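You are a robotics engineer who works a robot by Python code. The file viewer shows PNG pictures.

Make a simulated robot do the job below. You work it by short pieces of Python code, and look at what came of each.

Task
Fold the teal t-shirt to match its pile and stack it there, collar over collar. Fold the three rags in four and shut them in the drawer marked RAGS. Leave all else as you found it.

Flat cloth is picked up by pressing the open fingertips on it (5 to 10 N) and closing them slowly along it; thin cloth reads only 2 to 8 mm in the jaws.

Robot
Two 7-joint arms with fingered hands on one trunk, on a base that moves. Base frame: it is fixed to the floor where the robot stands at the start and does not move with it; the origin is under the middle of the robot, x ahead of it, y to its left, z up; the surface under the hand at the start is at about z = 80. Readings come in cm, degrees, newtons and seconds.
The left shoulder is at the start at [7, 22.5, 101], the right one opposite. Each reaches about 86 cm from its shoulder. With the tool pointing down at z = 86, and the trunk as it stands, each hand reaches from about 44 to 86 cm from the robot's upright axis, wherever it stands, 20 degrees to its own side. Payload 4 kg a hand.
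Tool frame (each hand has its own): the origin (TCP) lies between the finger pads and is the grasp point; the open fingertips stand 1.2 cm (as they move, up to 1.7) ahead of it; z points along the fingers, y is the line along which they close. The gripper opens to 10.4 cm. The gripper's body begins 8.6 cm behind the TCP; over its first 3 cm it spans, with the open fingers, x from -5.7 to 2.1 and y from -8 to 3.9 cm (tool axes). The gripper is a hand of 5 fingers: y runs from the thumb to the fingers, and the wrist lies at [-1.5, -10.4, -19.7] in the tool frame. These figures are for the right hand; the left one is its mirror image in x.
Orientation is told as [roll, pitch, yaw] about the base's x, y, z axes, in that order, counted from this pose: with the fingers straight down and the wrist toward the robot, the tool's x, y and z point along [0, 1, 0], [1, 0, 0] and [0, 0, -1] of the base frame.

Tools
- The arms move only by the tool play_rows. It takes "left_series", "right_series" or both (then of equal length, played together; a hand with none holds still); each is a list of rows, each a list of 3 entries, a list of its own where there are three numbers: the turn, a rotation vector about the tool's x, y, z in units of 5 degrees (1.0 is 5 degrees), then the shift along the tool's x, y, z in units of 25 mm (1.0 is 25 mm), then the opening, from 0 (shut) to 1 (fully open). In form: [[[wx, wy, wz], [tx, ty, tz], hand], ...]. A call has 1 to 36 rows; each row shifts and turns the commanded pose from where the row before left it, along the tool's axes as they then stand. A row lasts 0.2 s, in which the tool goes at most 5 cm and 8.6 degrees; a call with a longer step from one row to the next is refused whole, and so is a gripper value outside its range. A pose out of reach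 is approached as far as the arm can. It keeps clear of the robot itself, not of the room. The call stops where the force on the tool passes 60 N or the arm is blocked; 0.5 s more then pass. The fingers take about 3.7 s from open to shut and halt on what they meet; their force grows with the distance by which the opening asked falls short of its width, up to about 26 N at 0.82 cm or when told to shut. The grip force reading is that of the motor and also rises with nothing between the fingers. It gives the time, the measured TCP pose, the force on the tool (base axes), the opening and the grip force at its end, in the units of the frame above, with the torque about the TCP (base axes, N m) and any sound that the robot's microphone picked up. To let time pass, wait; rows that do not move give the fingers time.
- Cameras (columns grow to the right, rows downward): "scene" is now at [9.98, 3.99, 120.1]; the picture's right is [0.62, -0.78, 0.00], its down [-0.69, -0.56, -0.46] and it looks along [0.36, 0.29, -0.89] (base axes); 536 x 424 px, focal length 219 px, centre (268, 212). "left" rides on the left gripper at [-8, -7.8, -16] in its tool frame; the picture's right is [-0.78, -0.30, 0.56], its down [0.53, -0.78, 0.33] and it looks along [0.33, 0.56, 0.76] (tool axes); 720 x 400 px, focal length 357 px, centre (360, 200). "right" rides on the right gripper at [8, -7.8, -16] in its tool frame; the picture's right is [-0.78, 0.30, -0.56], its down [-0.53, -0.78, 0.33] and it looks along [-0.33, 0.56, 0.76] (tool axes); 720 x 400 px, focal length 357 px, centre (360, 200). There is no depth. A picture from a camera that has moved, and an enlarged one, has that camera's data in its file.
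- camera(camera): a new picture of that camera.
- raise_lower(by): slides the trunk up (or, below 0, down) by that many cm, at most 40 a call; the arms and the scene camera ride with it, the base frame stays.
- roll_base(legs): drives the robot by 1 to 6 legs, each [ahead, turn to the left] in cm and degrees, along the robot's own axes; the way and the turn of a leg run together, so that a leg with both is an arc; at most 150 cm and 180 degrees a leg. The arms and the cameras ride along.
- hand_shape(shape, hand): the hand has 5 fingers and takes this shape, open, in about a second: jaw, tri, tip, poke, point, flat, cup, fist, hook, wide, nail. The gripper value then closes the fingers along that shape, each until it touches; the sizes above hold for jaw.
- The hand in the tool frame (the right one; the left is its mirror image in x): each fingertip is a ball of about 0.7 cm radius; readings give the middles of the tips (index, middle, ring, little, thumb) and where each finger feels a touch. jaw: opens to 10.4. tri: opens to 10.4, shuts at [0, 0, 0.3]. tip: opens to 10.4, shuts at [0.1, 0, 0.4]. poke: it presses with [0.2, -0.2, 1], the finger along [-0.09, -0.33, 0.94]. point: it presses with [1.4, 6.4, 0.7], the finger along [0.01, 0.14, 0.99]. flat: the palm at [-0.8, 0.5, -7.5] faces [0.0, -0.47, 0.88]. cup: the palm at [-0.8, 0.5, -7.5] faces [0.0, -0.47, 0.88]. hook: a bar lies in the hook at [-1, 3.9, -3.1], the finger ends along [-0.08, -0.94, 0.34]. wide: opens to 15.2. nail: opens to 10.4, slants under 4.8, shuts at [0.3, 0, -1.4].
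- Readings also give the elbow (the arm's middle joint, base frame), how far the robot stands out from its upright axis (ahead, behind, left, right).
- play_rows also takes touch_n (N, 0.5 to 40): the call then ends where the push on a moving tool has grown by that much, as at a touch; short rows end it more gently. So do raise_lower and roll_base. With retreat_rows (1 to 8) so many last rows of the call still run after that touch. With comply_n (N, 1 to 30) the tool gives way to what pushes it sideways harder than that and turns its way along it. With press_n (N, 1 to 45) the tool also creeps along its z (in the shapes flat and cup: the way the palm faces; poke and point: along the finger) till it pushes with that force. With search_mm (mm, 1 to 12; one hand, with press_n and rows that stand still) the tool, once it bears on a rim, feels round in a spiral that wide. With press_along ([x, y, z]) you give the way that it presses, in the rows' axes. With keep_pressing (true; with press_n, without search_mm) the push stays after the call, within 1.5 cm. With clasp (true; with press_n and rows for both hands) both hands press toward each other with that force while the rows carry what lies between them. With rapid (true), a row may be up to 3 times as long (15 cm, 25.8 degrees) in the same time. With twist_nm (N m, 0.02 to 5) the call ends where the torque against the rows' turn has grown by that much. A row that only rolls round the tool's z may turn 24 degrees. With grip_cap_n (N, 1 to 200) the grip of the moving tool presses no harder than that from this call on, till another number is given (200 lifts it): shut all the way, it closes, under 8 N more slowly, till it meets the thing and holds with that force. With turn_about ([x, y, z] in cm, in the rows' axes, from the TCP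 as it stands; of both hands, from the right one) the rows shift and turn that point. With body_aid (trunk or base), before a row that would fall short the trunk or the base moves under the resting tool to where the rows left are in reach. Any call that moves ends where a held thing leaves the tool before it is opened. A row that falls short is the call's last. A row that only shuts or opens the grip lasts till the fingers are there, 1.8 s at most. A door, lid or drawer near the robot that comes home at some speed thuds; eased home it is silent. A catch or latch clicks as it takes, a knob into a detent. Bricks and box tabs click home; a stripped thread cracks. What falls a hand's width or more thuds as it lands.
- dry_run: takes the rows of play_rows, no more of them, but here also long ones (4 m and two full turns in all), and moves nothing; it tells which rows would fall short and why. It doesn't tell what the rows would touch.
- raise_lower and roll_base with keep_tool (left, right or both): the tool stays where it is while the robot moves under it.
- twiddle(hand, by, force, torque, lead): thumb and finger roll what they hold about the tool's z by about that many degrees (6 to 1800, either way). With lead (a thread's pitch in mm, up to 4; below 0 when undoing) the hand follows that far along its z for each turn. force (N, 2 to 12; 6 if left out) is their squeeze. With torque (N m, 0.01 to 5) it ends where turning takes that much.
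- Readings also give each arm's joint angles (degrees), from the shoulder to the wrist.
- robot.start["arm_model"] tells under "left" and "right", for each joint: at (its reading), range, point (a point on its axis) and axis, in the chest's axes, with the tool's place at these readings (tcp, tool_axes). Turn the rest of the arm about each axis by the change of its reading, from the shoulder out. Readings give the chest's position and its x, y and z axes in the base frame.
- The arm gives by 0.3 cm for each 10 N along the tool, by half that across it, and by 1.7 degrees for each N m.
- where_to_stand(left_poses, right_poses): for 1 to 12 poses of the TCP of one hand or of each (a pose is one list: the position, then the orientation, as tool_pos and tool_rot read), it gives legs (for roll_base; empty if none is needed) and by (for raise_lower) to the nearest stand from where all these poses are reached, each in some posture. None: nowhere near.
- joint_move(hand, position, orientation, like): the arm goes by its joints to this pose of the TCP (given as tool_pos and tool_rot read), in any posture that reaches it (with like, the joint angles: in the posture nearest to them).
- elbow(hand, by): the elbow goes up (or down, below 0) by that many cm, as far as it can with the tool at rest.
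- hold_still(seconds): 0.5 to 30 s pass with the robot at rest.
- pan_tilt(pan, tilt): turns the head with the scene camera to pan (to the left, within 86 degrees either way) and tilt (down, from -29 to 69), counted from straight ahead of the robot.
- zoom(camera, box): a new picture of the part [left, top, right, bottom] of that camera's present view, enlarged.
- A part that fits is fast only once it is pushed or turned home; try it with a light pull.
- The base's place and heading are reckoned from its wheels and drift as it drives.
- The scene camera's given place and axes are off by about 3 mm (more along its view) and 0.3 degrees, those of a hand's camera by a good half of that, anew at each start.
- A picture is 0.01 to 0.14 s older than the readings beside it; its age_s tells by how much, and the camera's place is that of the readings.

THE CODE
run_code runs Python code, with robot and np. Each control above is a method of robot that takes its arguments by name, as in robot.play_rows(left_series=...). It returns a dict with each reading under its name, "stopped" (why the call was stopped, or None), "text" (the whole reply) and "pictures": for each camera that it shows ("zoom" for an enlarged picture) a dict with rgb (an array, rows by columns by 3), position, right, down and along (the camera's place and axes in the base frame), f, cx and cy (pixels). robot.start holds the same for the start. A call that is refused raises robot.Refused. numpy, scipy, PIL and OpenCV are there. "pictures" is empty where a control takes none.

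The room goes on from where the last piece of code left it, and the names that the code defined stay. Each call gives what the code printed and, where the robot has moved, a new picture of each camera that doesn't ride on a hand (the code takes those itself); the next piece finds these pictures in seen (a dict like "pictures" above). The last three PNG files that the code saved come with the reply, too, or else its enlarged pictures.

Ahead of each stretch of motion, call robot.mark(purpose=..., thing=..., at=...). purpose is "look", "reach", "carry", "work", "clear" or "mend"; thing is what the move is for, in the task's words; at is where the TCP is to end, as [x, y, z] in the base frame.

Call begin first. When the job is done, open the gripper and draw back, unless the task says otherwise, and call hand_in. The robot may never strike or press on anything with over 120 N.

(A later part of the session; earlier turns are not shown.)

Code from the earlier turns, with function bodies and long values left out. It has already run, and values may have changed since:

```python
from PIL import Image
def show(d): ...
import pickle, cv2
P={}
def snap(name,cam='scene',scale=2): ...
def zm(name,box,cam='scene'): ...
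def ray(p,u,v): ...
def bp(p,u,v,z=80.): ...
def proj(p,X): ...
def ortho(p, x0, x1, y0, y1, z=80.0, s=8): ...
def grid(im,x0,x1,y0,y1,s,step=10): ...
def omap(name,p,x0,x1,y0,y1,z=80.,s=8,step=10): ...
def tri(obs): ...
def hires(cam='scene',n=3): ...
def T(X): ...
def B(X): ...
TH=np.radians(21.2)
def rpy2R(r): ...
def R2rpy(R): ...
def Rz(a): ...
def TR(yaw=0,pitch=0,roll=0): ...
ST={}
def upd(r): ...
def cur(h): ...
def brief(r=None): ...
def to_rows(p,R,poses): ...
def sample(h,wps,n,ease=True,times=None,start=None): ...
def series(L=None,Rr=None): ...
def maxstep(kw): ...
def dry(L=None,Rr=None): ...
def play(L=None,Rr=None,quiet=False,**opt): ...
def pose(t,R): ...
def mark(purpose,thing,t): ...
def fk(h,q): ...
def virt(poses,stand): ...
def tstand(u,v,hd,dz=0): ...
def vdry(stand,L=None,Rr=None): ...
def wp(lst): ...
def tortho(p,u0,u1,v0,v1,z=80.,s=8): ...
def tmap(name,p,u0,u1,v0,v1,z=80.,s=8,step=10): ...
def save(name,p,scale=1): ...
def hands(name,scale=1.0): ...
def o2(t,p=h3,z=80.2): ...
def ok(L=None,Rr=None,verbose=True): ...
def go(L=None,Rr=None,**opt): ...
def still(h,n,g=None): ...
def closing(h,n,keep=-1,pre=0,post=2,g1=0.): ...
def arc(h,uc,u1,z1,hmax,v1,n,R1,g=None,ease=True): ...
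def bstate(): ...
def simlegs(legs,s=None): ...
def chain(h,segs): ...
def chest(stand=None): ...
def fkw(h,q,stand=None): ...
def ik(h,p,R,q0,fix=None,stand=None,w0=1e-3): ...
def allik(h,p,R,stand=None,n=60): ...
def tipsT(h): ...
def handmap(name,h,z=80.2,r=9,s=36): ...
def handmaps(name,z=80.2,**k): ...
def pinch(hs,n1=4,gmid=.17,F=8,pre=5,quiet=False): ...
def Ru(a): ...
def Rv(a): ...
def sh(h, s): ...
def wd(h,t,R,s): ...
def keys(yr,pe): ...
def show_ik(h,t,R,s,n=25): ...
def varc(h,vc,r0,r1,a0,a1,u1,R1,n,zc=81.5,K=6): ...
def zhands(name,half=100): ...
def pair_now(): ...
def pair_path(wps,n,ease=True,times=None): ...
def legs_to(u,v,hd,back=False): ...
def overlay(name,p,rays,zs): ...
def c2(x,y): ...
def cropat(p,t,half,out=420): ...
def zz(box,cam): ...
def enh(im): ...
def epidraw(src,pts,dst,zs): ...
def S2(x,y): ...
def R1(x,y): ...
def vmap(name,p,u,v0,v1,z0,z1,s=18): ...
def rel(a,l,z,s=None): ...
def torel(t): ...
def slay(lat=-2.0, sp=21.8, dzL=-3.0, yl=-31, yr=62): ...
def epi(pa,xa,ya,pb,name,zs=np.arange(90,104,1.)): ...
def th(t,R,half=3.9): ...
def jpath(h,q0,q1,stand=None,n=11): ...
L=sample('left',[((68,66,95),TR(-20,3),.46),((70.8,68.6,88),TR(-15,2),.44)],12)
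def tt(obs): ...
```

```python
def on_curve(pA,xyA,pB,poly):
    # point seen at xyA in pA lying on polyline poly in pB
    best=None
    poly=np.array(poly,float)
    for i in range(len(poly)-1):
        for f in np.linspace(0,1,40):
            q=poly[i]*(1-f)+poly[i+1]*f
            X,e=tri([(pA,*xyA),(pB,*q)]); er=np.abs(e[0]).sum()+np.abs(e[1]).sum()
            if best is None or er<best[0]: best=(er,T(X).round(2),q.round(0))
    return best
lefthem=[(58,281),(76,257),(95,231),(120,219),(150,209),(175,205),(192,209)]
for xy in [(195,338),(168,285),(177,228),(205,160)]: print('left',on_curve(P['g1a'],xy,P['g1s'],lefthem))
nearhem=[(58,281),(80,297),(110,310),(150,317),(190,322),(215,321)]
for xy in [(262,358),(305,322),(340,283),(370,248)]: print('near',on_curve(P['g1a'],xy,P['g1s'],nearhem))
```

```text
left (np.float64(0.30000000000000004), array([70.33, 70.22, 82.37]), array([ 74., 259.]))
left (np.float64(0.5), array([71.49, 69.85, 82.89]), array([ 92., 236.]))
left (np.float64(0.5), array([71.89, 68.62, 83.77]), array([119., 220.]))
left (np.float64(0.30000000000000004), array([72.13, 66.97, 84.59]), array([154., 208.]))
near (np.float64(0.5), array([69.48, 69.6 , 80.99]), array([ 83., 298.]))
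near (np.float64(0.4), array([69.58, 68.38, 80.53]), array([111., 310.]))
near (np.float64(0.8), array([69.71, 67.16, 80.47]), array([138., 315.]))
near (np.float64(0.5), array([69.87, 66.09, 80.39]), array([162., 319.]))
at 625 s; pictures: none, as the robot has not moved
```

```python
nrm=np.array([-0.36,-0.74,0.55]); nrm/=np.linalg.norm(nrm)
def axT(R): return Rz(-np.degrees(TH))@R
def tipsAt(h,t,R,g):
    half=0.72+5.2*g; s=1 if h=='right' else -1
    loc=np.array([[.6*s,half,.35],[-1.1*s,half,.4],[-2.75*s,half+.1,0],[-4.25*s,half,-1.5],[0,-half-.08,.25]])
    return np.array(t)+loc@axT(R).T
def camAt(h,t,R): return np.array(t)+axT(R)@np.array([8 if h=='right' else -8,-7.8,-16])
def wristAt(h,t,R): return np.array(t)+axT(R)@np.array([-1.5 if h=='right' else 1.5,-10.4,-19.7])
qL=np.array(ST['left_joint angles'])
for yaw,pit,rol in [(-60,30,15),(-70,30,20),(-75,25,25),(-80,30,30),(-90,25,30),(-70,35,30)]:
    R=TR(yaw,pit,rol); A=axT(R); t=(70.7,69.4,81.8)
    q,e=ik('left',B(t),R,qL)
    print((yaw,pit,rol),'y.n',(A[:,1]@nrm).round(2),'z.n',(A[:,2]@nrm).round(2),'z',A[:,2].round(2),'cam',camAt('left',t,R).round(0),'wr',wristAt('left',t,R).round(0),q.round(0),round(e,2))
    print(tipsAt('left',t,R,.28).round(1).tolist())
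```

```text
(-60, 30, 15) y.n 0.68 z.n -0.42 z [ 0.47 -0.29 -0.84] cam [54. 75. 89.] wr [58. 84. 93.] [  52.   53.  -61.   45.  152.  -51. -109.] 0.0
[[71.3, 67.3, 82.5], [72.7, 68.3, 82.8], [73.8, 69.3, 83.6], [74.2, 70.7, 85.1], [69.8, 71.0, 80.5]]
(-70, 30, 20) y.n 0.78 z.n -0.38 z [ 0.48 -0.32 -0.81] cam [54. 77. 89.] wr [59. 85. 93.] [  56.   49.  -62.   34.  153.  -62. -118.] 0.0
[[71.0, 67.2, 82.4], [72.4, 68.0, 82.9], [73.6, 68.9, 83.8], [74.1, 70.2, 85.4], [70.2, 71.2, 80.5]]
(-75, 25, 25) y.n 0.8 z.n -0.45 z [ 0.51 -0.26 -0.82] cam [54. 77. 89.] wr [60. 84. 94.] [  85.   45. -147.   39.   43.   62.   35.] 0.0
[[70.9, 67.2, 82.2], [72.3, 67.8, 82.8], [73.5, 68.5, 83.8], [74.0, 69.6, 85.6], [70.3, 71.3, 80.6]]
(-80, 30, 30) y.n 0.86 z.n -0.37 z [ 0.57 -0.34 -0.75] cam [54. 78. 86.] wr [59. 86. 92.] [  78.   43. -147.   30.   51.   71.   31.] 0.0
[[70.7, 67.2, 82.4], [72.1, 67.8, 83.1], [73.3, 68.5, 84.1], [73.6, 69.7, 85.9], [70.5, 71.2, 80.5]]
(-90, 25, 30) y.n 0.91 z.n -0.34 z [ 0.5  -0.37 -0.78] cam [56. 81. 87.] wr [62. 86. 94.] [  70.   36. -144.    7.   43.   84.   38.] 0.77
[[70.4, 67.2, 82.2], [71.9, 67.5, 82.9], [73.1, 67.9, 84.0], [73.6, 68.9, 85.8], [70.8, 71.4, 80.7]]
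(-70, 35, 30) y.n 0.79 z.n -0.41 z [ 0.64 -0.3  -0.71] cam [53. 76. 85.] wr [56. 84. 90.] [  81.   50. -142.   46.   56.   60.   23.] 0.0
[[71.1, 67.3, 82.6], [72.4, 68.2, 83.2], [73.3, 69.2, 84.2], [73.4, 70.6, 85.9], [70.2, 71.1, 80.3]]
at 625 s; pictures: none, as the robot has not moved
```

```python
def fromthumb(tp,R,g): 
    A=axT(R); half=0.8+5.2*g
    return np.array(tp)+A[:,1]*half-A[:,2]*.25
for ang in [(-70,32,25),(-65,32,22),(-60,32,20),(-65,35,28)]:
    R=TR(*ang); A=axT(R)
    tg=fromthumb((70.1,71.1,80.9),R,.28); pre=tg-A[:,2]*4
    L=chain('left',[([(pre,R,.28)],10),([(tg,R,.28)],5)])
    r=robot.dry_run(**series(L,None)); print(ang,tg.round(1),pre.round(1),maxstep(series(L,None)),[l for l in r['text'].split('\n') if 'short' in l])
```

```text
(-70, 32, 25) [70.6 69.4 82.3] [68.4 70.6 85.4] {'left_series': (np.float64(0.8), np.float64(6.0))} []
(-65, 32, 22) [70.8 69.4 82.3] [68.6 70.6 85.4] {'left_series': (np.float64(0.8), np.float64(5.59))} []
(-60, 32, 20) [70.9 69.5 82.3] [68.7 70.5 85.5] {'left_series': (np.float64(0.8), np.float64(5.21))} []
(-65, 35, 28) [70.7 69.5 82.4] [68.2 70.5 85.3] {'left_series': (np.float64(0.8), np.float64(5.77))} []
at 625 s; pictures: scene
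```

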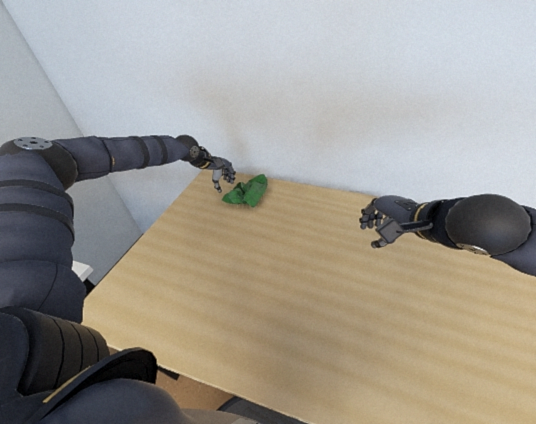

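```python
RE=TR(-68,32,23); A=axT(RE)
tg=fromthumb((70.1,71.1,80.95),RE,.28); pre=tg-A[:,2]*3.5
mark('reach','green rag',tg)
L=sample('left',[(pre,RE,.28)],12)
r=go(L,None)
hands('g2')
zm('g2a',[280,170,520,370],'left')
zm('g2s',[205,165,265,213],'scene')
print(tipsT('left'))
```

```text
t 628.0 stopped None base [-11.02, 30.9, 16.6] chest z 115.27
  left T [68.73 70.41 85.03] rot [ 23.1 -32.1 -68. ] F [1.2, 0.8, 1.2] w 3.04 ff 0.1 elb [ 26.  80. 103.] q [45, 58, -50, 53, 150, -53, -114]
  right T [50.   22.04 99.96] rot [ 0.1 -9.9 25. ] F [1.0, 1.5, 0.0] w 3.18 ff 0.0 elb [ 28. -15. 116.] q [90, 46, -86, 125, 55, -65, 58]
  > left joints allow a turn about the tool's z of: [80.0, -70.0]
[[69.2  68.23 85.66]
 [70.53 69.15 86.26]
 [71.53 70.04 87.2 ]
 [72.18 71.16 88.68]
 [68.15 72.14 83.59]]
at 628 s; pictures: scene, g2.png, g2a.png, g2s.png
```

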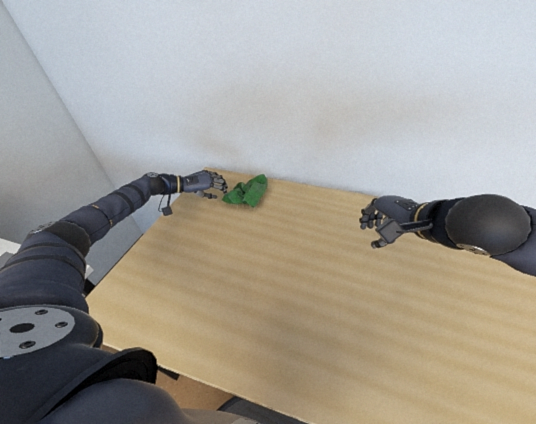

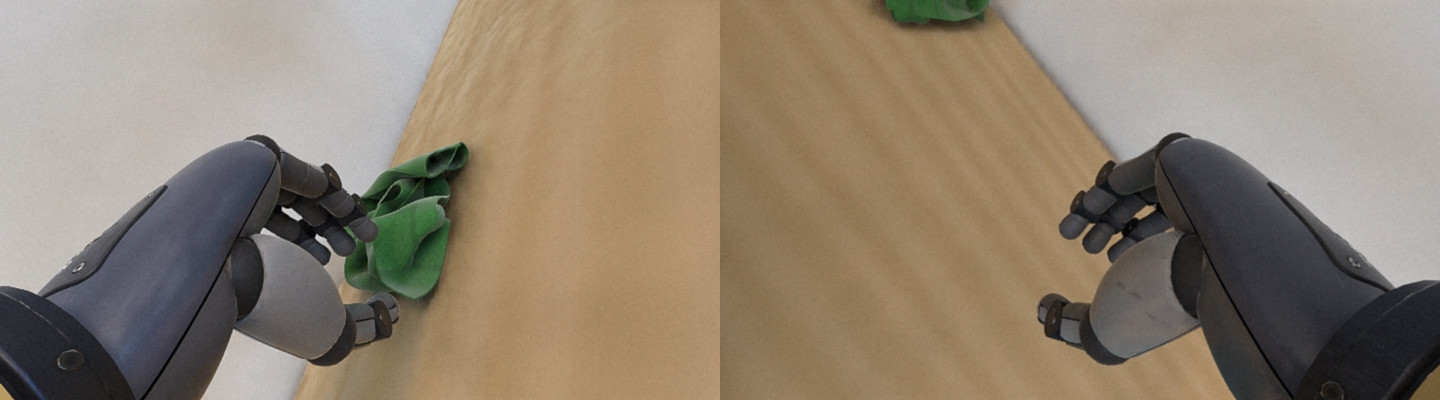

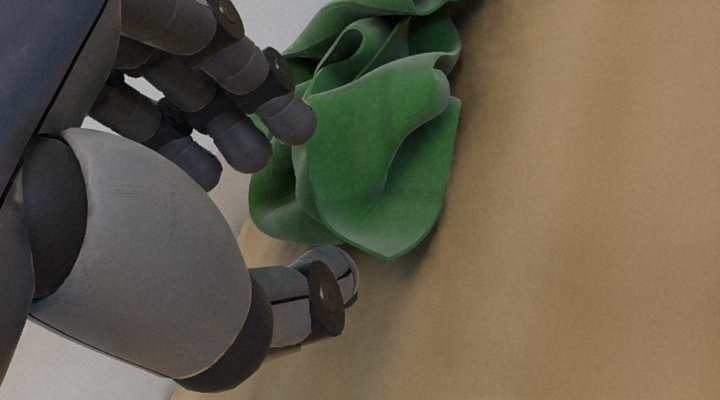

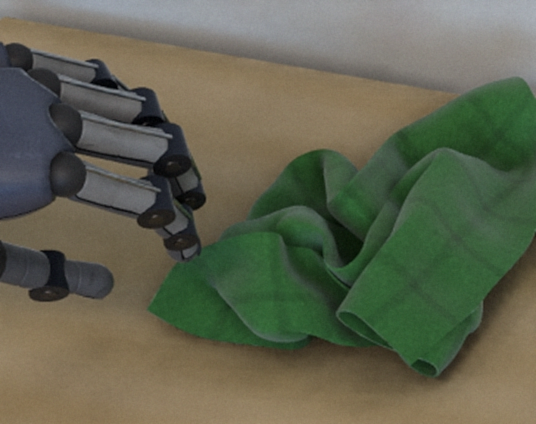

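```python
print('E',tt([(P['g1a'],222,391),(P['g2a'],390,261)]))
print('E',tt([(P['g1a'],222,391),(P['g2a'],390,261),(P['g2s'],148,309)]))
L=sample('left',[(tg,RE,.28)],5)
r=go(L,None)
zm('g3a',[280,170,520,370],'left')
zm('g3s',[205,165,265,213],'scene')
print(tipsT('left'))
```

```text
E (array([69.34, 70.68, 81.51]), [array([0.5, 0. ]), array([-0.3,  0.3])])
E (array([69.4 , 70.66, 81.56]), [array([-1.3, -2.9]), array([-2.6, -0.9]), array([-1.1,  2.6])])
t 629.3 stopped None base [-11.02, 30.9, 16.6] chest z 115.27
  left T [70.72 69.4  82.44] rot [ 23.  -32.1 -67.9] F [-1.0, -0.3, 0.5] w 3.05 ff 0.0 elb [ 29.  77. 100.] q [44, 50, -41, 43, 140, -57, -114]
  right T [50.02 22.03 99.96] rot [ 0.1 -9.9 25. ] F [1.7, 0.7, 0.1] w 3.18 ff 0.1 elb [ 28. -15. 116.] q [90, 46, -86, 125, 55, -65, 58]
  > left joints allow a turn about the tool's z of: [30.0, -80.0]
[[71.19 67.23 83.07]
 [72.52 68.14 83.67]
 [73.52 69.04 84.61]
 [74.18 70.15 86.09]
 [70.13 71.13 81.  ]]
at 629 s; pictures: scene, g3a.png, g3s.png
```

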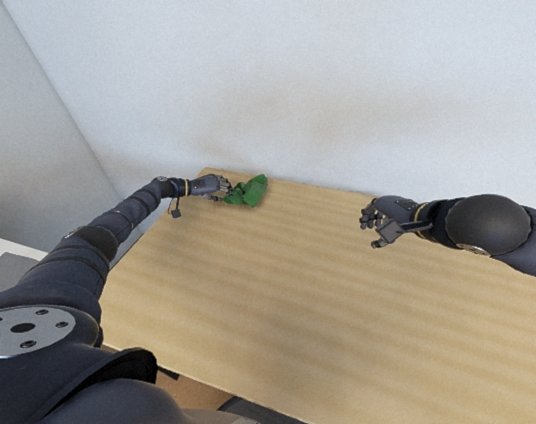

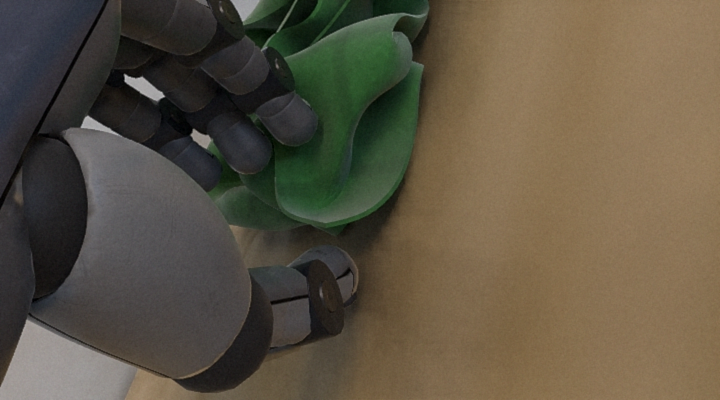

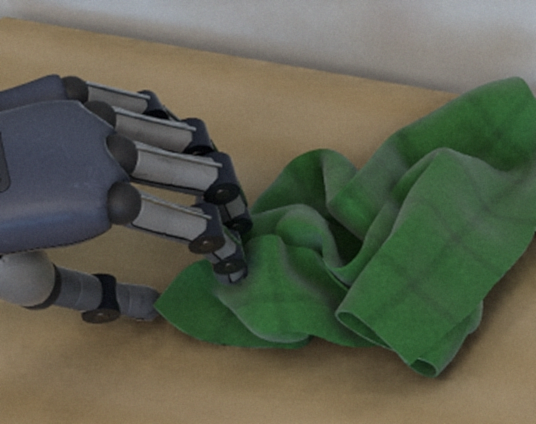

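```python
print('E',tt([(P['g3a'],325,228),(P['g3s'],155,308)]))
print('under corner',T(bp(P['g3a'],338,234,80.2)))
t1=fromthumb((70.55,69.9,80.9),RE,.16); t2=fromthumb((70.7,69.3,80.92),RE,0)
print(t1,t2)
L=chain('left',[([(t1,RE,.16)],4)])
r=go(L,None)
zm('g4a',[280,170,520,370],'left')
zm('g4s',[205,165,265,213],'scene')
print(tipsT('left'))
```

```text
E (array([69.57, 70.31, 81.76]), [array([ 1.2, -0.1]), array([-0.2, -0.6])])
under corner [72.46 69.26 80.2 ]
[70.93 68.69 81.96] [70.82 68.75 81.54]
t 630.6 stopped None base [-11.02, 30.9, 16.6] chest z 115.27
  left T [70.96 68.79 81.91] rot [ 23.  -32.1 -67.9] F [-0.9, 0.0, 1.6] w 1.13 ff 5.2 elb [ 29.  77. 100.] q [44, 49, -41, 43, 140, -57, -114]
  right T [50.02 22.03 99.95] rot [ 0.1 -9.9 25. ] F [1.8, 0.7, 0.1] w 3.18 ff 0.0 elb [ 28. -15. 116.] q [90, 46, -86, 125, 55, -65, 58]
  > left joints allow a turn about the tool's z of: [20.0, -80.0]
[[71.   67.58 82.07]
 [72.27 68.52 82.65]
 [73.48 69.56 83.18]
 [74.01 70.62 84.87]
 [70.77 68.82 82.03]]
at 631 s; pictures: scene, g4a.png, g4s.png
```

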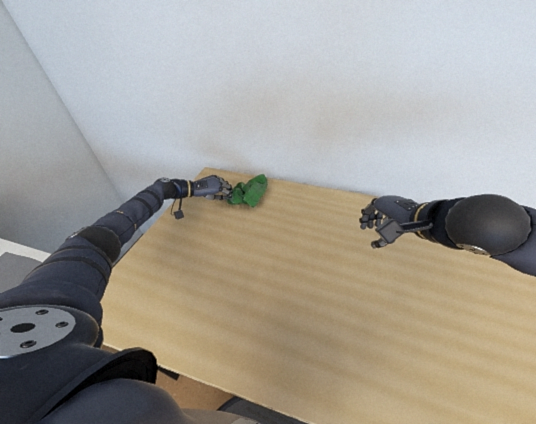

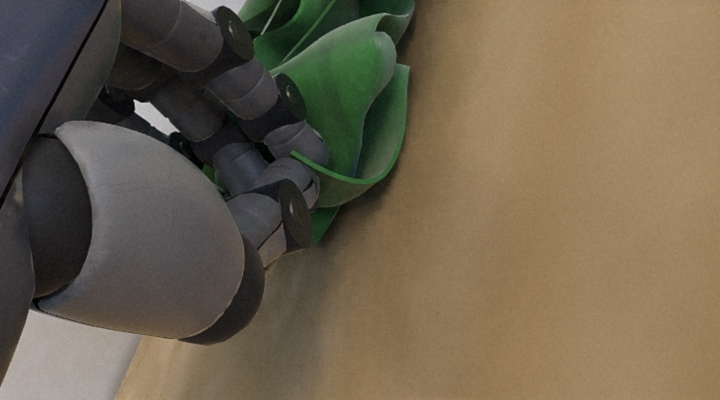

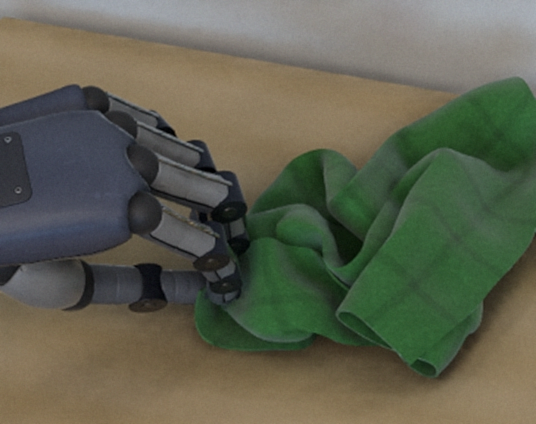

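```python
L=still('left',3,0.)
r=go(L,None)
print(tipsT('left'))
zm('g5a',[280,170,520,370],'left')
mark('work','green rag',(66,69,89))
L=sample('left',[((69.5,69.3,85),TR(-62,32,18),0),((66,69.5,89),TR(-52,32,10),0)],8)
r=go(L,None)
zm('g6a',[280,130,580,400],'left')
zm('g6s',[200,155,280,219],'scene')
```

```text
t 632.4 stopped None base [-11.02, 30.9, 16.6] chest z 115.27
  left T [70.95 68.8  81.91] rot [ 23.  -32.1 -67.9] F [-0.9, 0.0, 1.9] w 0.13 ff 26.3 elb [ 29.  77. 100.] q [44, 49, -41, 43, 140, -57, -114]
  right T [50.01 22.04 99.95] rot [ 0.1 -9.9 25. ] F [1.7, 0.7, 0.1] w 3.18 ff 0.1 elb [ 28. -15. 116.] q [90, 46, -86, 125, 55, -65, 58]
  > left_mean force: [-0.98, 0.01, 1.68]
  > right_mean force: [1.76, 0.68, 0.06]
  > left joints allow a turn about the tool's z of: [20.0, -80.0]
[[71.16 67.98 81.85]
 [72.1  69.01 82.35]
 [73.25 69.96 82.92]
 [73.79 71.17 84.55]
 [71.2  68.89 82.12]]
t 634.5 stopped None base [-11.02, 30.9, 16.6] chest z 115.27
  left T [65.99 69.4  89.03] rot [ 10.2 -31.7 -52.5] F [1.1, -1.0, -1.5] w 0.0 ff 26.0 elb [ 22.  83. 105.] q [37, 67, -41, 73, 140, -41, -86]
  right T [50.02 22.03 99.95] rot [ 0.1 -9.9 25. ] F [1.4, 0.5, -0.1] w 3.18 ff 0.0 elb [ 28. -15. 116.] q [90, 46, -86, 125, 55, -65, 58]
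  > left joints allow a turn about the tool's z of: [110.0, -30.0]
at 635 s; pictures: scene, g5a.png, g6a.png, g6s.png
```

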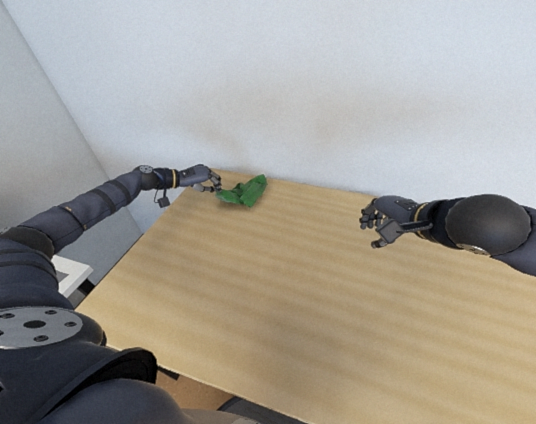

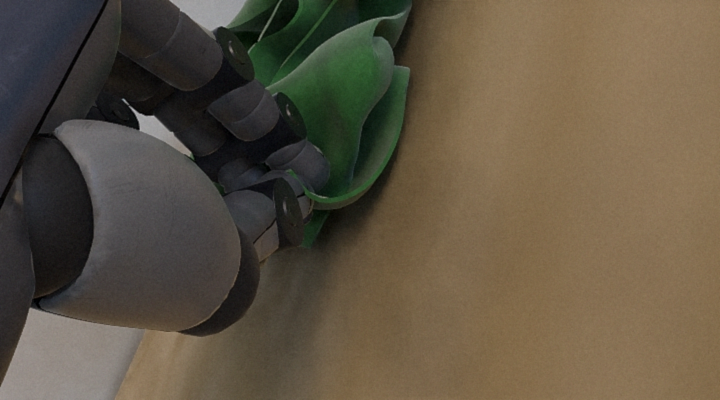

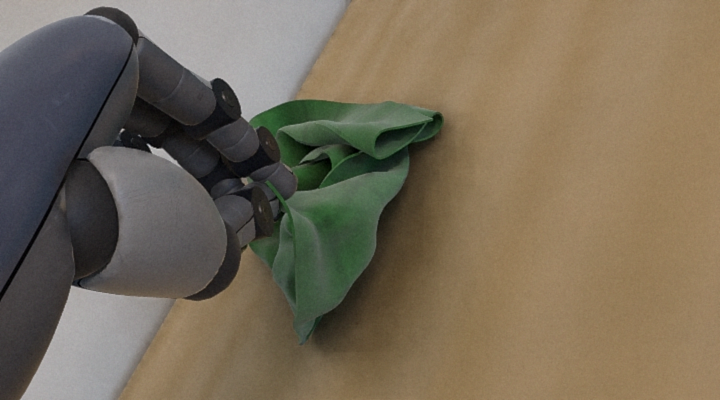

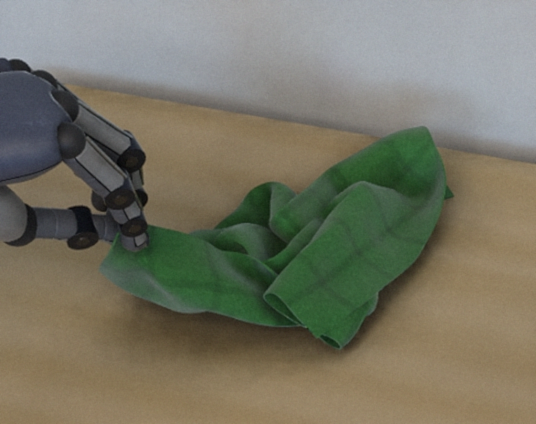

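```python
mark('work','green rag',(60,60,103))
L=sample('left',[((62,68,96),TR(-48,26,18),0),((60,60,103),TR(-45,20,30),0)],12)
r=go(L,None)
zm('g7s',[190,130,310,226],'scene')
hands('g7')
```

```text
t 637.5 stopped None base [-11.02, 30.9, 16.6] chest z 115.29
  left T [ 60.    60.05 103.07] rot [ 29.8 -20.3 -44.8] F [-0.5, 1.1, -1.3] w 0.0 ff 26.0 elb [ 20.  86. 112.] q [56, 79, -50, 122, 51, -43, 10]
  right T [50.02 22.05 99.96] rot [ 0.1 -9.9 25. ] F [0.7, 1.3, 0.2] w 3.18 ff 0.1 elb [ 28. -15. 116.] q [90, 46, -86, 125, 55, -65, 58]
  > left joints allow a turn about the tool's z of: [200.0, -90.0]
at 638 s; pictures: scene, g7s.png, g7.png
```

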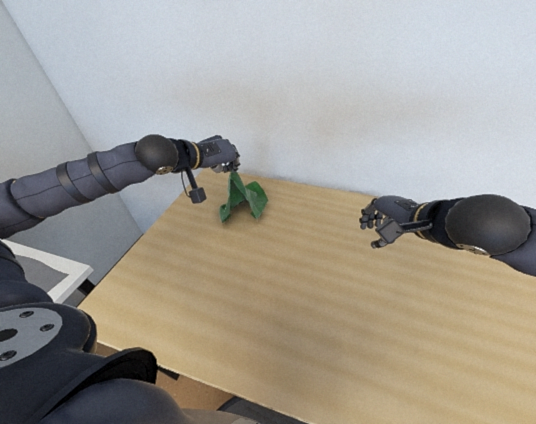

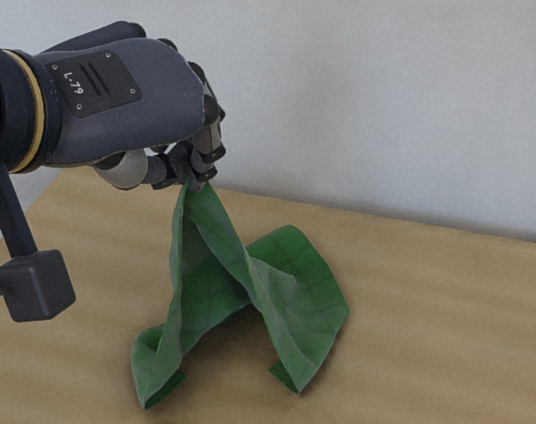

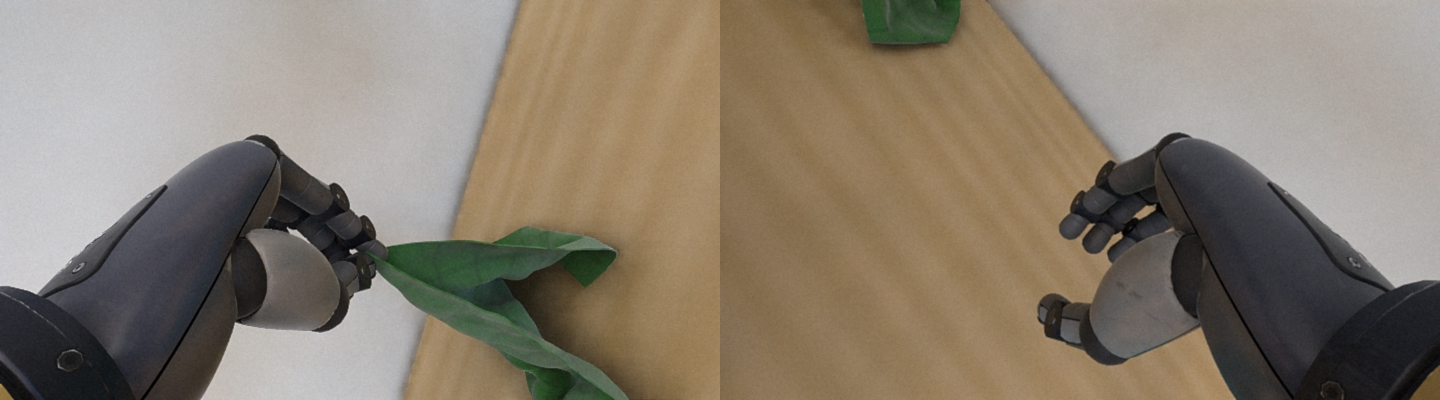

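```python
for n,xy in [('H foot',(299,393)),('H tip',(268,369)),('right bulge',(349,314)),('tail',(292,226)),('F foot',(144,408)),('F tip',(186,378))]:
    print(n,T(bp(P['g7s'],*xy,80.3)).round(1))
print(tt([(P['g7s'],299,393),(P['g7L'],618,252)]))
print(tt([(P['g7s'],268,369),(P['g7L'],585,288)]))
print(tt([(P['g7s'],292,226),(P['g7L'],527,227)]))
zm('g7a',[360,200,660,400],'left')
```

```text
H foot [65.1 54.7 80.3]
H tip [67.  58.1 80.3]
right bulge [75.7 53.6 80.3]
tail [86.7 62.9 80.3]
F foot [59.9 66.  80.3]
F tip [64.  64.2 80.3]
(array([64.46, 54.43, 80.97]), [array([-0.1,  0.3]), array([-0.4, -0.2])])
(array([67.17, 58.16, 80.05]), [array([-0.2,  0.5]), array([-0.6, -0.3])])
(array([63.03, 54.84, 95.12]), [array([-12.6,  38.2]), array([-41.5, -17.5])])
at 638 s; pictures: g7a.png
```

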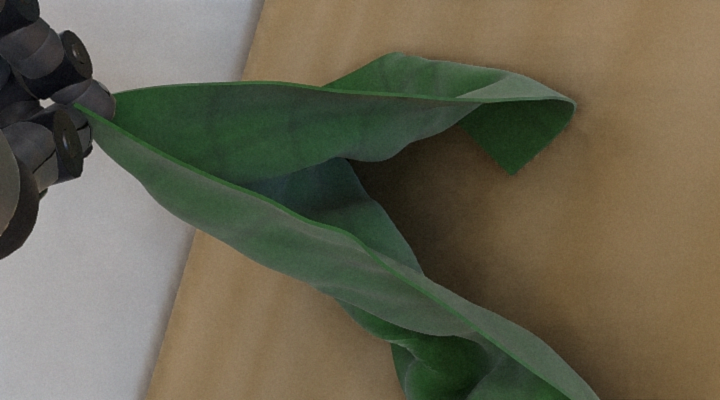

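```python
mark('work','green rag',(62,33,111))
L=sample('left',[((61,56,108),TR(-50,22,28),0),((62,46,110.5),TR(-55,25,24),0),((62,33,111),TR(-60,25,20),0)],18)
Rr=sample('right',[((52,10,96),TR(15,5,25),.38)],18)
r=go(L,Rr)
zm('g8s',[220,110,400,252],'scene')
hands('g8')
```

```text
t 641.8 stopped None base [-11.02, 30.9, 16.6] chest z 115.2
  left T [ 62.05  32.97 110.89] rot [ 20.1 -24.8 -59.9] F [0.5, 1.7, -0.8] w 0.0 ff 25.5 elb [ 38.  71. 109.] q [75, 37, -54, 108, 56, -60, 9]
  right T [52.03  9.96 96.03] rot [24.7 -5.1 14.9] F [1.8, 0.4, -0.5] w 3.93 ff 0.0 elb [ 18. -21. 113.] q [79, 66, -82, 112, 87, -42, 32]
  > left joints allow a turn about the tool's z of: [180.0, -150.0]
  > right joints allow a turn about the tool's z of: [180.0, -180.0]
at 642 s; pictures: scene, g8s.png, g8.png
```

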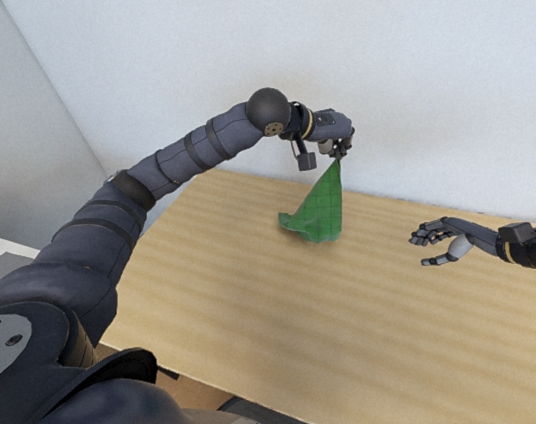

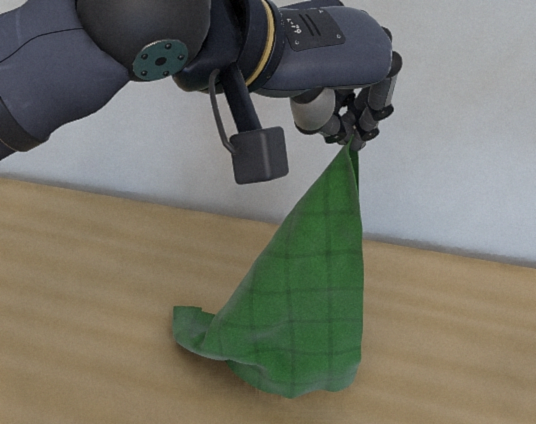

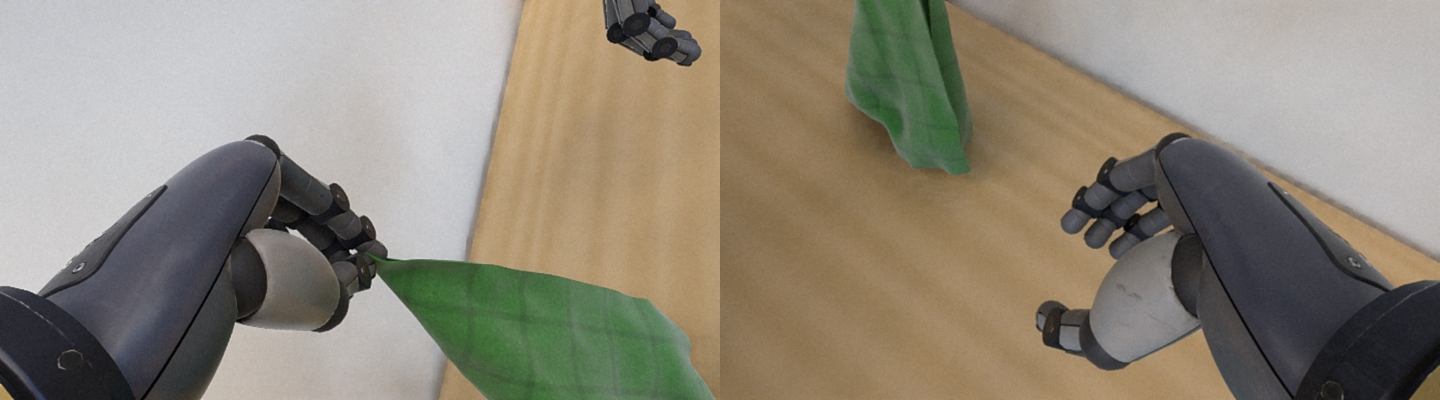

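```python
zm('g8a',[130,60,330,200],'right')
zm('g8b',[300,205,360,253],'scene')
zm('g8c',[560,250,720,400],'left')
```

```text
at 642 s; pictures: g8a.png, g8b.png, g8c.png
```

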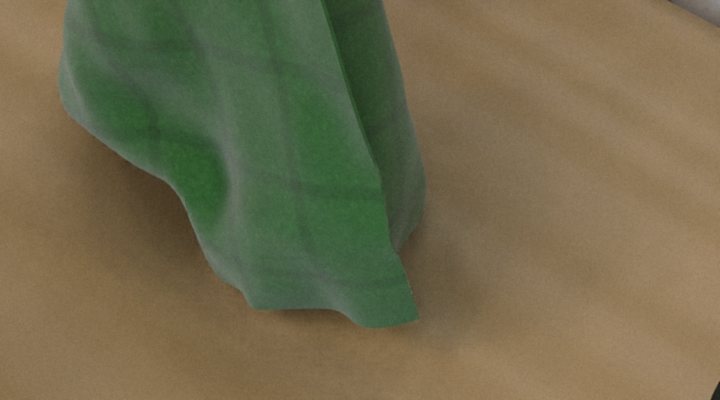

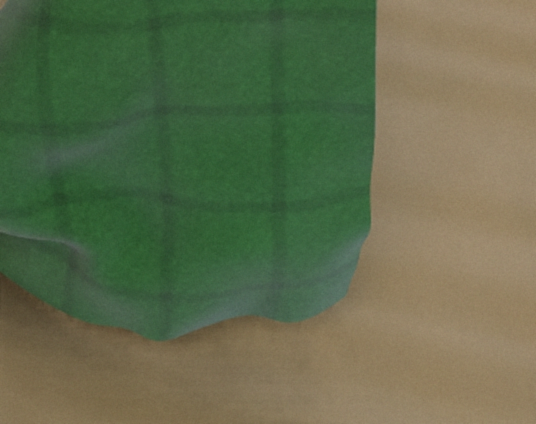

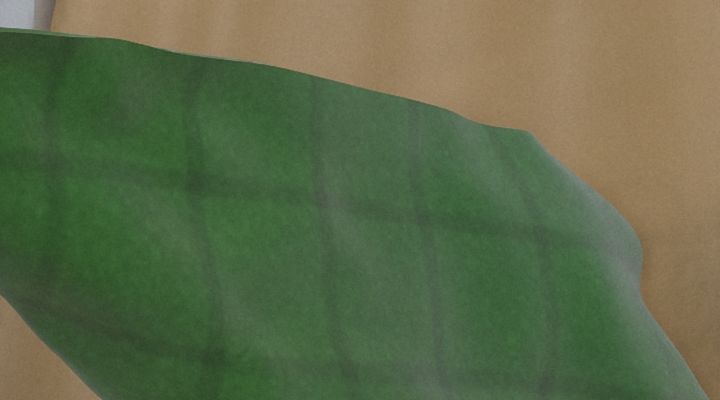

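```python
print('F',tt([(P['g8a'],418,318),(P['g8b'],347,295)]))
side=[(376,0),(374,130),(370,232),(358,262),(347,295)]
for xy in [(325,10),(352,95),(380,170),(388,245),(404,275)]: print('side',xy,on_curve(P['g8a'],xy,P['g8b'],side))
bot=[(347,295),(325,313),(295,322),(250,316),(205,326),(160,342),(110,325),(70,318),(0,275)]
for xy in [(390,324),(360,327),(335,308),(255,308),(215,270)]: print('bot',xy,on_curve(P['g8a'],xy,P['g8b'],bot))
print('back wall foot if on table',T(bp(P['g8a'],402,250,80.3)),T(bp(P['g8a'],402,250,83)))
epi(P['g8a'],425,205,P['g8s'],'ep',zs=np.arange(80,92,1.))
```

```text
F (array([61.88, 26.17, 82.86]), [array([ 1.8, -6.3]), array([0.6, 7.1])])
side (325, 10) (np.float64(1.5), array([60.67, 27.95, 95.15]), array([375.,  67.]))
side (352, 95) (np.float64(2.0), array([60.8 , 27.39, 92.54]), array([374., 127.]))
side (380, 170) (np.float64(0.6000000000000001), array([61.15, 26.86, 89.8 ]), array([372., 180.]))
side (388, 245) (np.float64(0.30000000000000004), array([60.84, 26.45, 86.95]), array([364., 247.]))
side (404, 275) (np.float64(0.30000000000000004), array([61.4 , 26.37, 85.09]), array([355., 270.]))
bot (390, 324) (np.float64(0.2), array([64.85, 30.81, 75.91]), array([193., 330.]))
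bot (360, 327) (np.float64(2.8), array([64.18, 31.96, 75.46]), array([160., 342.]))
bot (335, 308) (np.float64(0.2), array([62.1 , 30.98, 79.21]), array([195., 330.]))
bot (255, 308) (np.float64(15.0), array([59.47, 32.15, 80.89]), array([160., 342.]))
bot (215, 270) (np.float64(0.2), array([57.44, 31.04, 85.06]), array([205., 326.]))
back wall foot if on table [65.59 30.53 80.3 ] [63.72 28.67 83.  ]
at 642 s; pictures: ep.png
```

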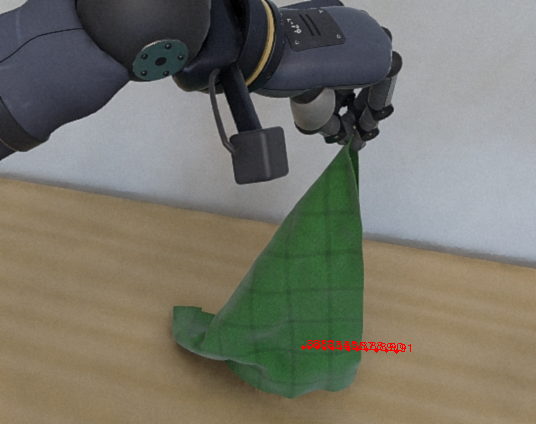

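```python
RF=TR(5,0,75)
mark('reach','green rag',(61,28,88))
L=sample('left',[((62,33,114),None,0)],14)
Rr=sample('right',[((58,15,92),TR(10,2,55),.35),((61,21,89),RF,.33)],14)
r=go(L,Rr)
hands('g9')
zm('g9a',[200,100,460,340],'right')
zm('g9s',[290,170,390,250],'scene')
```

```text
t 645.2 stopped None base [-11.02, 30.9, 16.6] chest z 115.23
  left T [ 61.99  33.01 114.  ] rot [ 20.1 -24.9 -59.9] F [1.0, -0.2, -2.2] w 0.0 ff 26.4 elb [ 39.  70. 111.] q [78, 36, -53, 106, 59, -63, 8]
  right T [60.9  21.04 89.06] rot [74.9 -0.1  5. ] F [4.8, 1.3, -0.5] w 3.53 ff 0.0 elb [ 24. -12.  98.] q [47, 40, -61, 78, 139, -30, -4]
  > left joints allow a turn about the tool's z of: [180.0, -150.0]
  > right joints allow a turn about the tool's z of: [130.0, -70.0]
at 646 s; pictures: scene, g9.png, g9a.png, g9s.png
```

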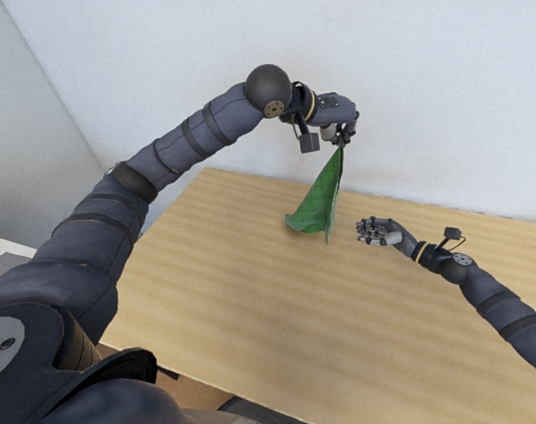

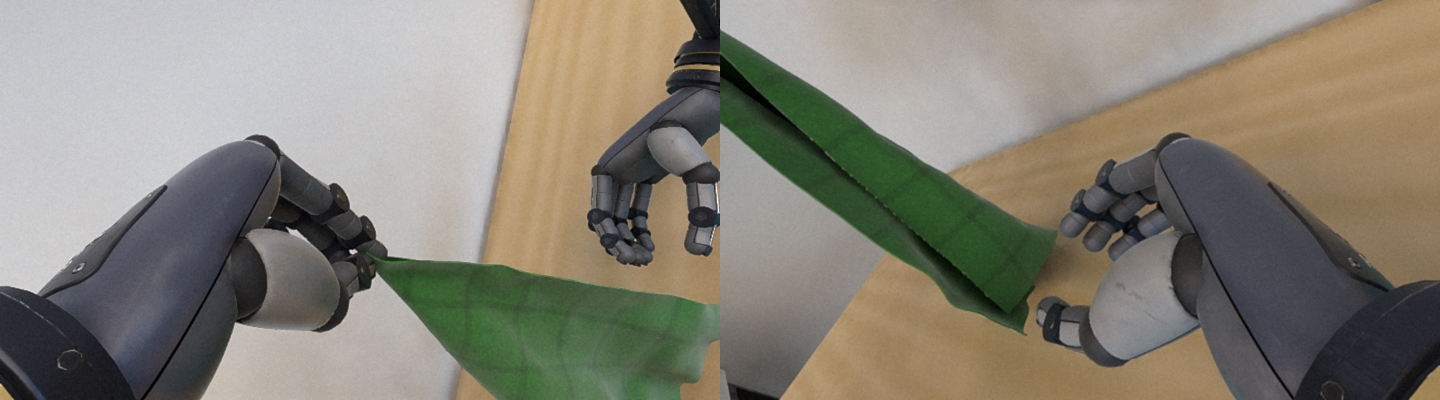

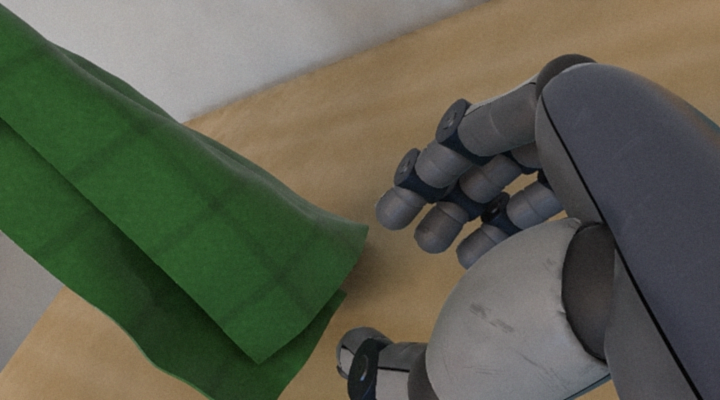

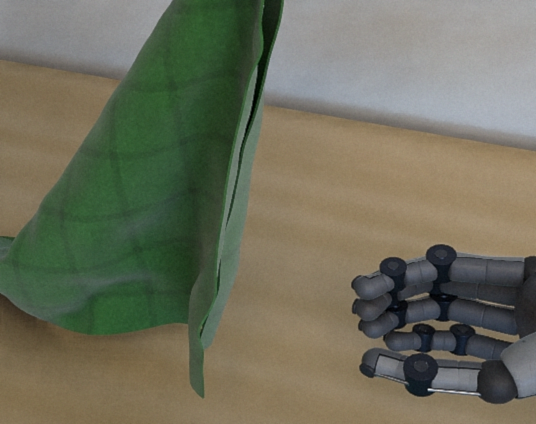

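```python
zm('g9b',[190,210,370,350],'right')
zm('g9t',[308,205,358,245],'scene')
zm('g9c',[600,270,720,400],'left')
```

```text
at 647 s; pictures: g9b.png, g9t.png, g9c.png
```

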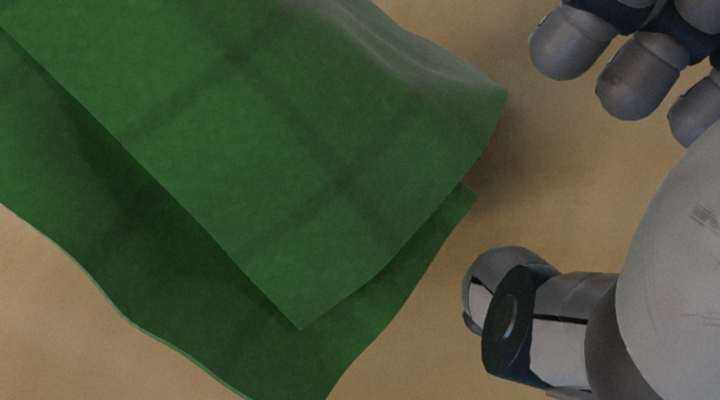

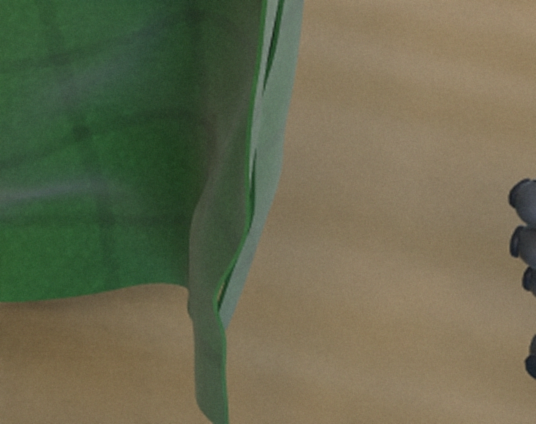

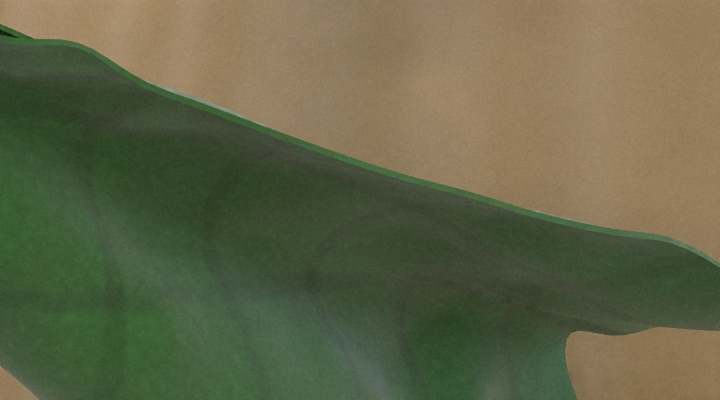

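```python
zm('g9d',[230,270,350,360],'right')
print('F',tt([(P['g9R'],305,333),(P['g9s'],203,398)]))
print('H',tt([(P['g9b'],300,329),(P['g9t'],224,330)]))
Fh=[(266,0),(252,130),(246,230),(217,310),(226,350),(228,424)]
for xy in [(5,205),(70,258),(130,320),(200,365),(245,398)]: print('Fhem',xy,on_curve(P['g9b'],xy,P['g9t'],Fh))
print('Fbot fold',tt([(P['g9b'],473,195),(P['g9t'],188,300)]))
```

```text
F (array([58.12, 29.39, 83.46]), [array([0.3, 1.1]), array([-0.2, -1.3])])
H (array([57.48, 29.7 , 87.48]), [array([ -4.8, -19.1]), array([ 1.6, 16.7])])
Fhem (5, 205) (np.float64(0.1), array([56.57, 30.35, 94.29]), array([248., 194.]))
Fhem (70, 258) (np.float64(1.2), array([56.24, 30.22, 92.59]), array([239., 251.]))
Fhem (130, 320) (np.float64(0.5), array([55.73, 30.33, 90.67]), array([218., 313.]))
Fhem (200, 365) (np.float64(0.7), array([55.54, 29.76, 88.95]), array([226., 365.]))
Fhem (245, 398) (np.float64(0.8), array([55.33, 29.48, 87.71]), array([227., 403.]))
Fbot fold (array([62.63, 30.57, 83.46]), [array([0.5, 1.8]), array([-0. , -1.8])])
at 647 s; pictures: g9d.png
```

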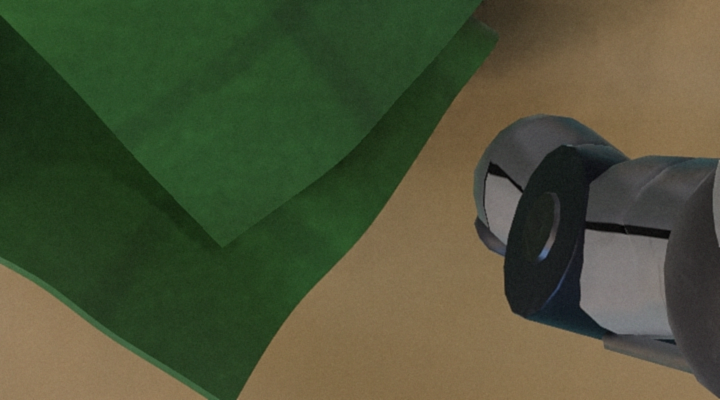

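```python
zm('g10a',[170,240,370,400],'right')
zm('g10s',[295,195,365,251],'scene')
zm('g10c',[540,250,720,400],'left')
```

```text
at 647 s; pictures: g10a.png, g10s.png, g10c.png
```

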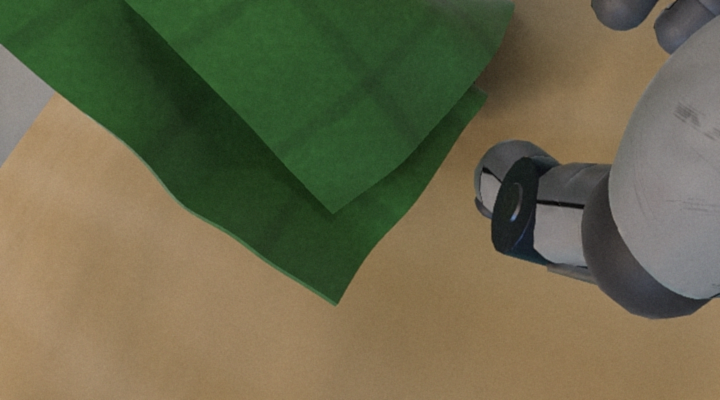

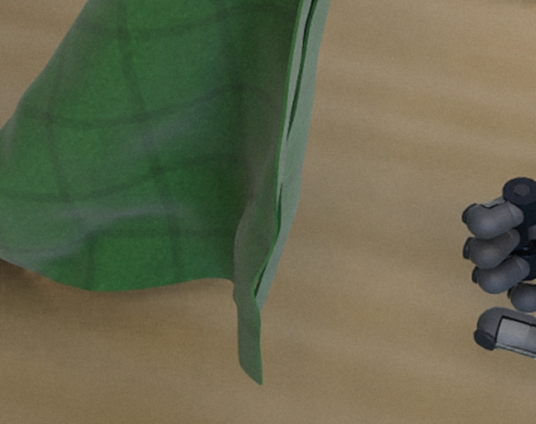

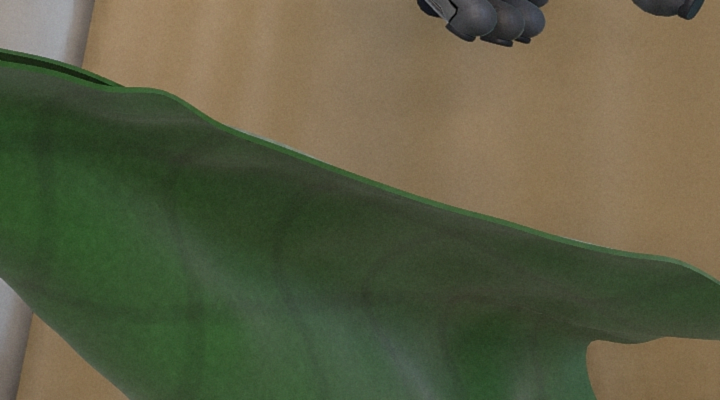

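```python
print('F',tt([(P['g10a'],338,304),(P['g10s'],262,384)]))
print('H',tt([(P['g10a'],333,213),(P['g10s'],260,311)]))
print('Fbot fold',tt([(P['g10a'],486,97),(P['g10s'],233,290)]))
def vmap(name,p,v,u0,u1,z0,z1,s=36):
    U,Z=np.meshgrid(np.linspace(u0,u1,int((u1-u0)*s)),np.linspace(z1,z0,int((z1-z0)*s)))
    X=B(np.stack([U,np.full_like(U,v),Z],-1).reshape(-1,3))-np.array(p['position'])
    d=X@np.array(p['along']); x=p['cx']+p['f']*(X@np.array(p['right']))/d; y=p['cy']+p['f']*(X@np.array(p['down']))/d
    im=cv2.remap(p['rgb'],x.reshape(U.shape).astype(np.float32),y.reshape(U.shape).astype(np.float32),cv2.INTER_LINEAR)
    for u in range(int(u0),int(u1)+1,2): cv2.line(im,(int((u-u0)*s),0),(int((u-u0)*s),im.shape[0]),(200,200,200),1); cv2.putText(im,str(u),(int((u-u0)*s)+2,12),0,.45,(255,0,0))
    for z in range(int(z0),int(z1)+1,2): cv2.line(im,(0,int((z1-z)*s)),(im.shape[1],int((z1-z)*s)),(200,200,200),1); cv2.putText(im,str(z),(2,int((z1-z)*s)-2),0,.45,(255,0,0))
    Image.fromarray(im).save(name+'.png'); return im
vmap('g10m',P['g10a'],29.6,50,68,80,98)
```

```text
F (array([55.38, 29.15, 86.19]), [array([-2. , -8.6]), array([1. , 5.8])])
H (array([57.49, 29.67, 87.49]), [array([ -4.3, -17.1]), array([ 1.1, 12.2])])
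Fbot fold (array([62.66, 30.58, 83.38]), [array([0.2, 0.7]), array([-0. , -0.6])])
at 647 s; pictures: g10m.png
```

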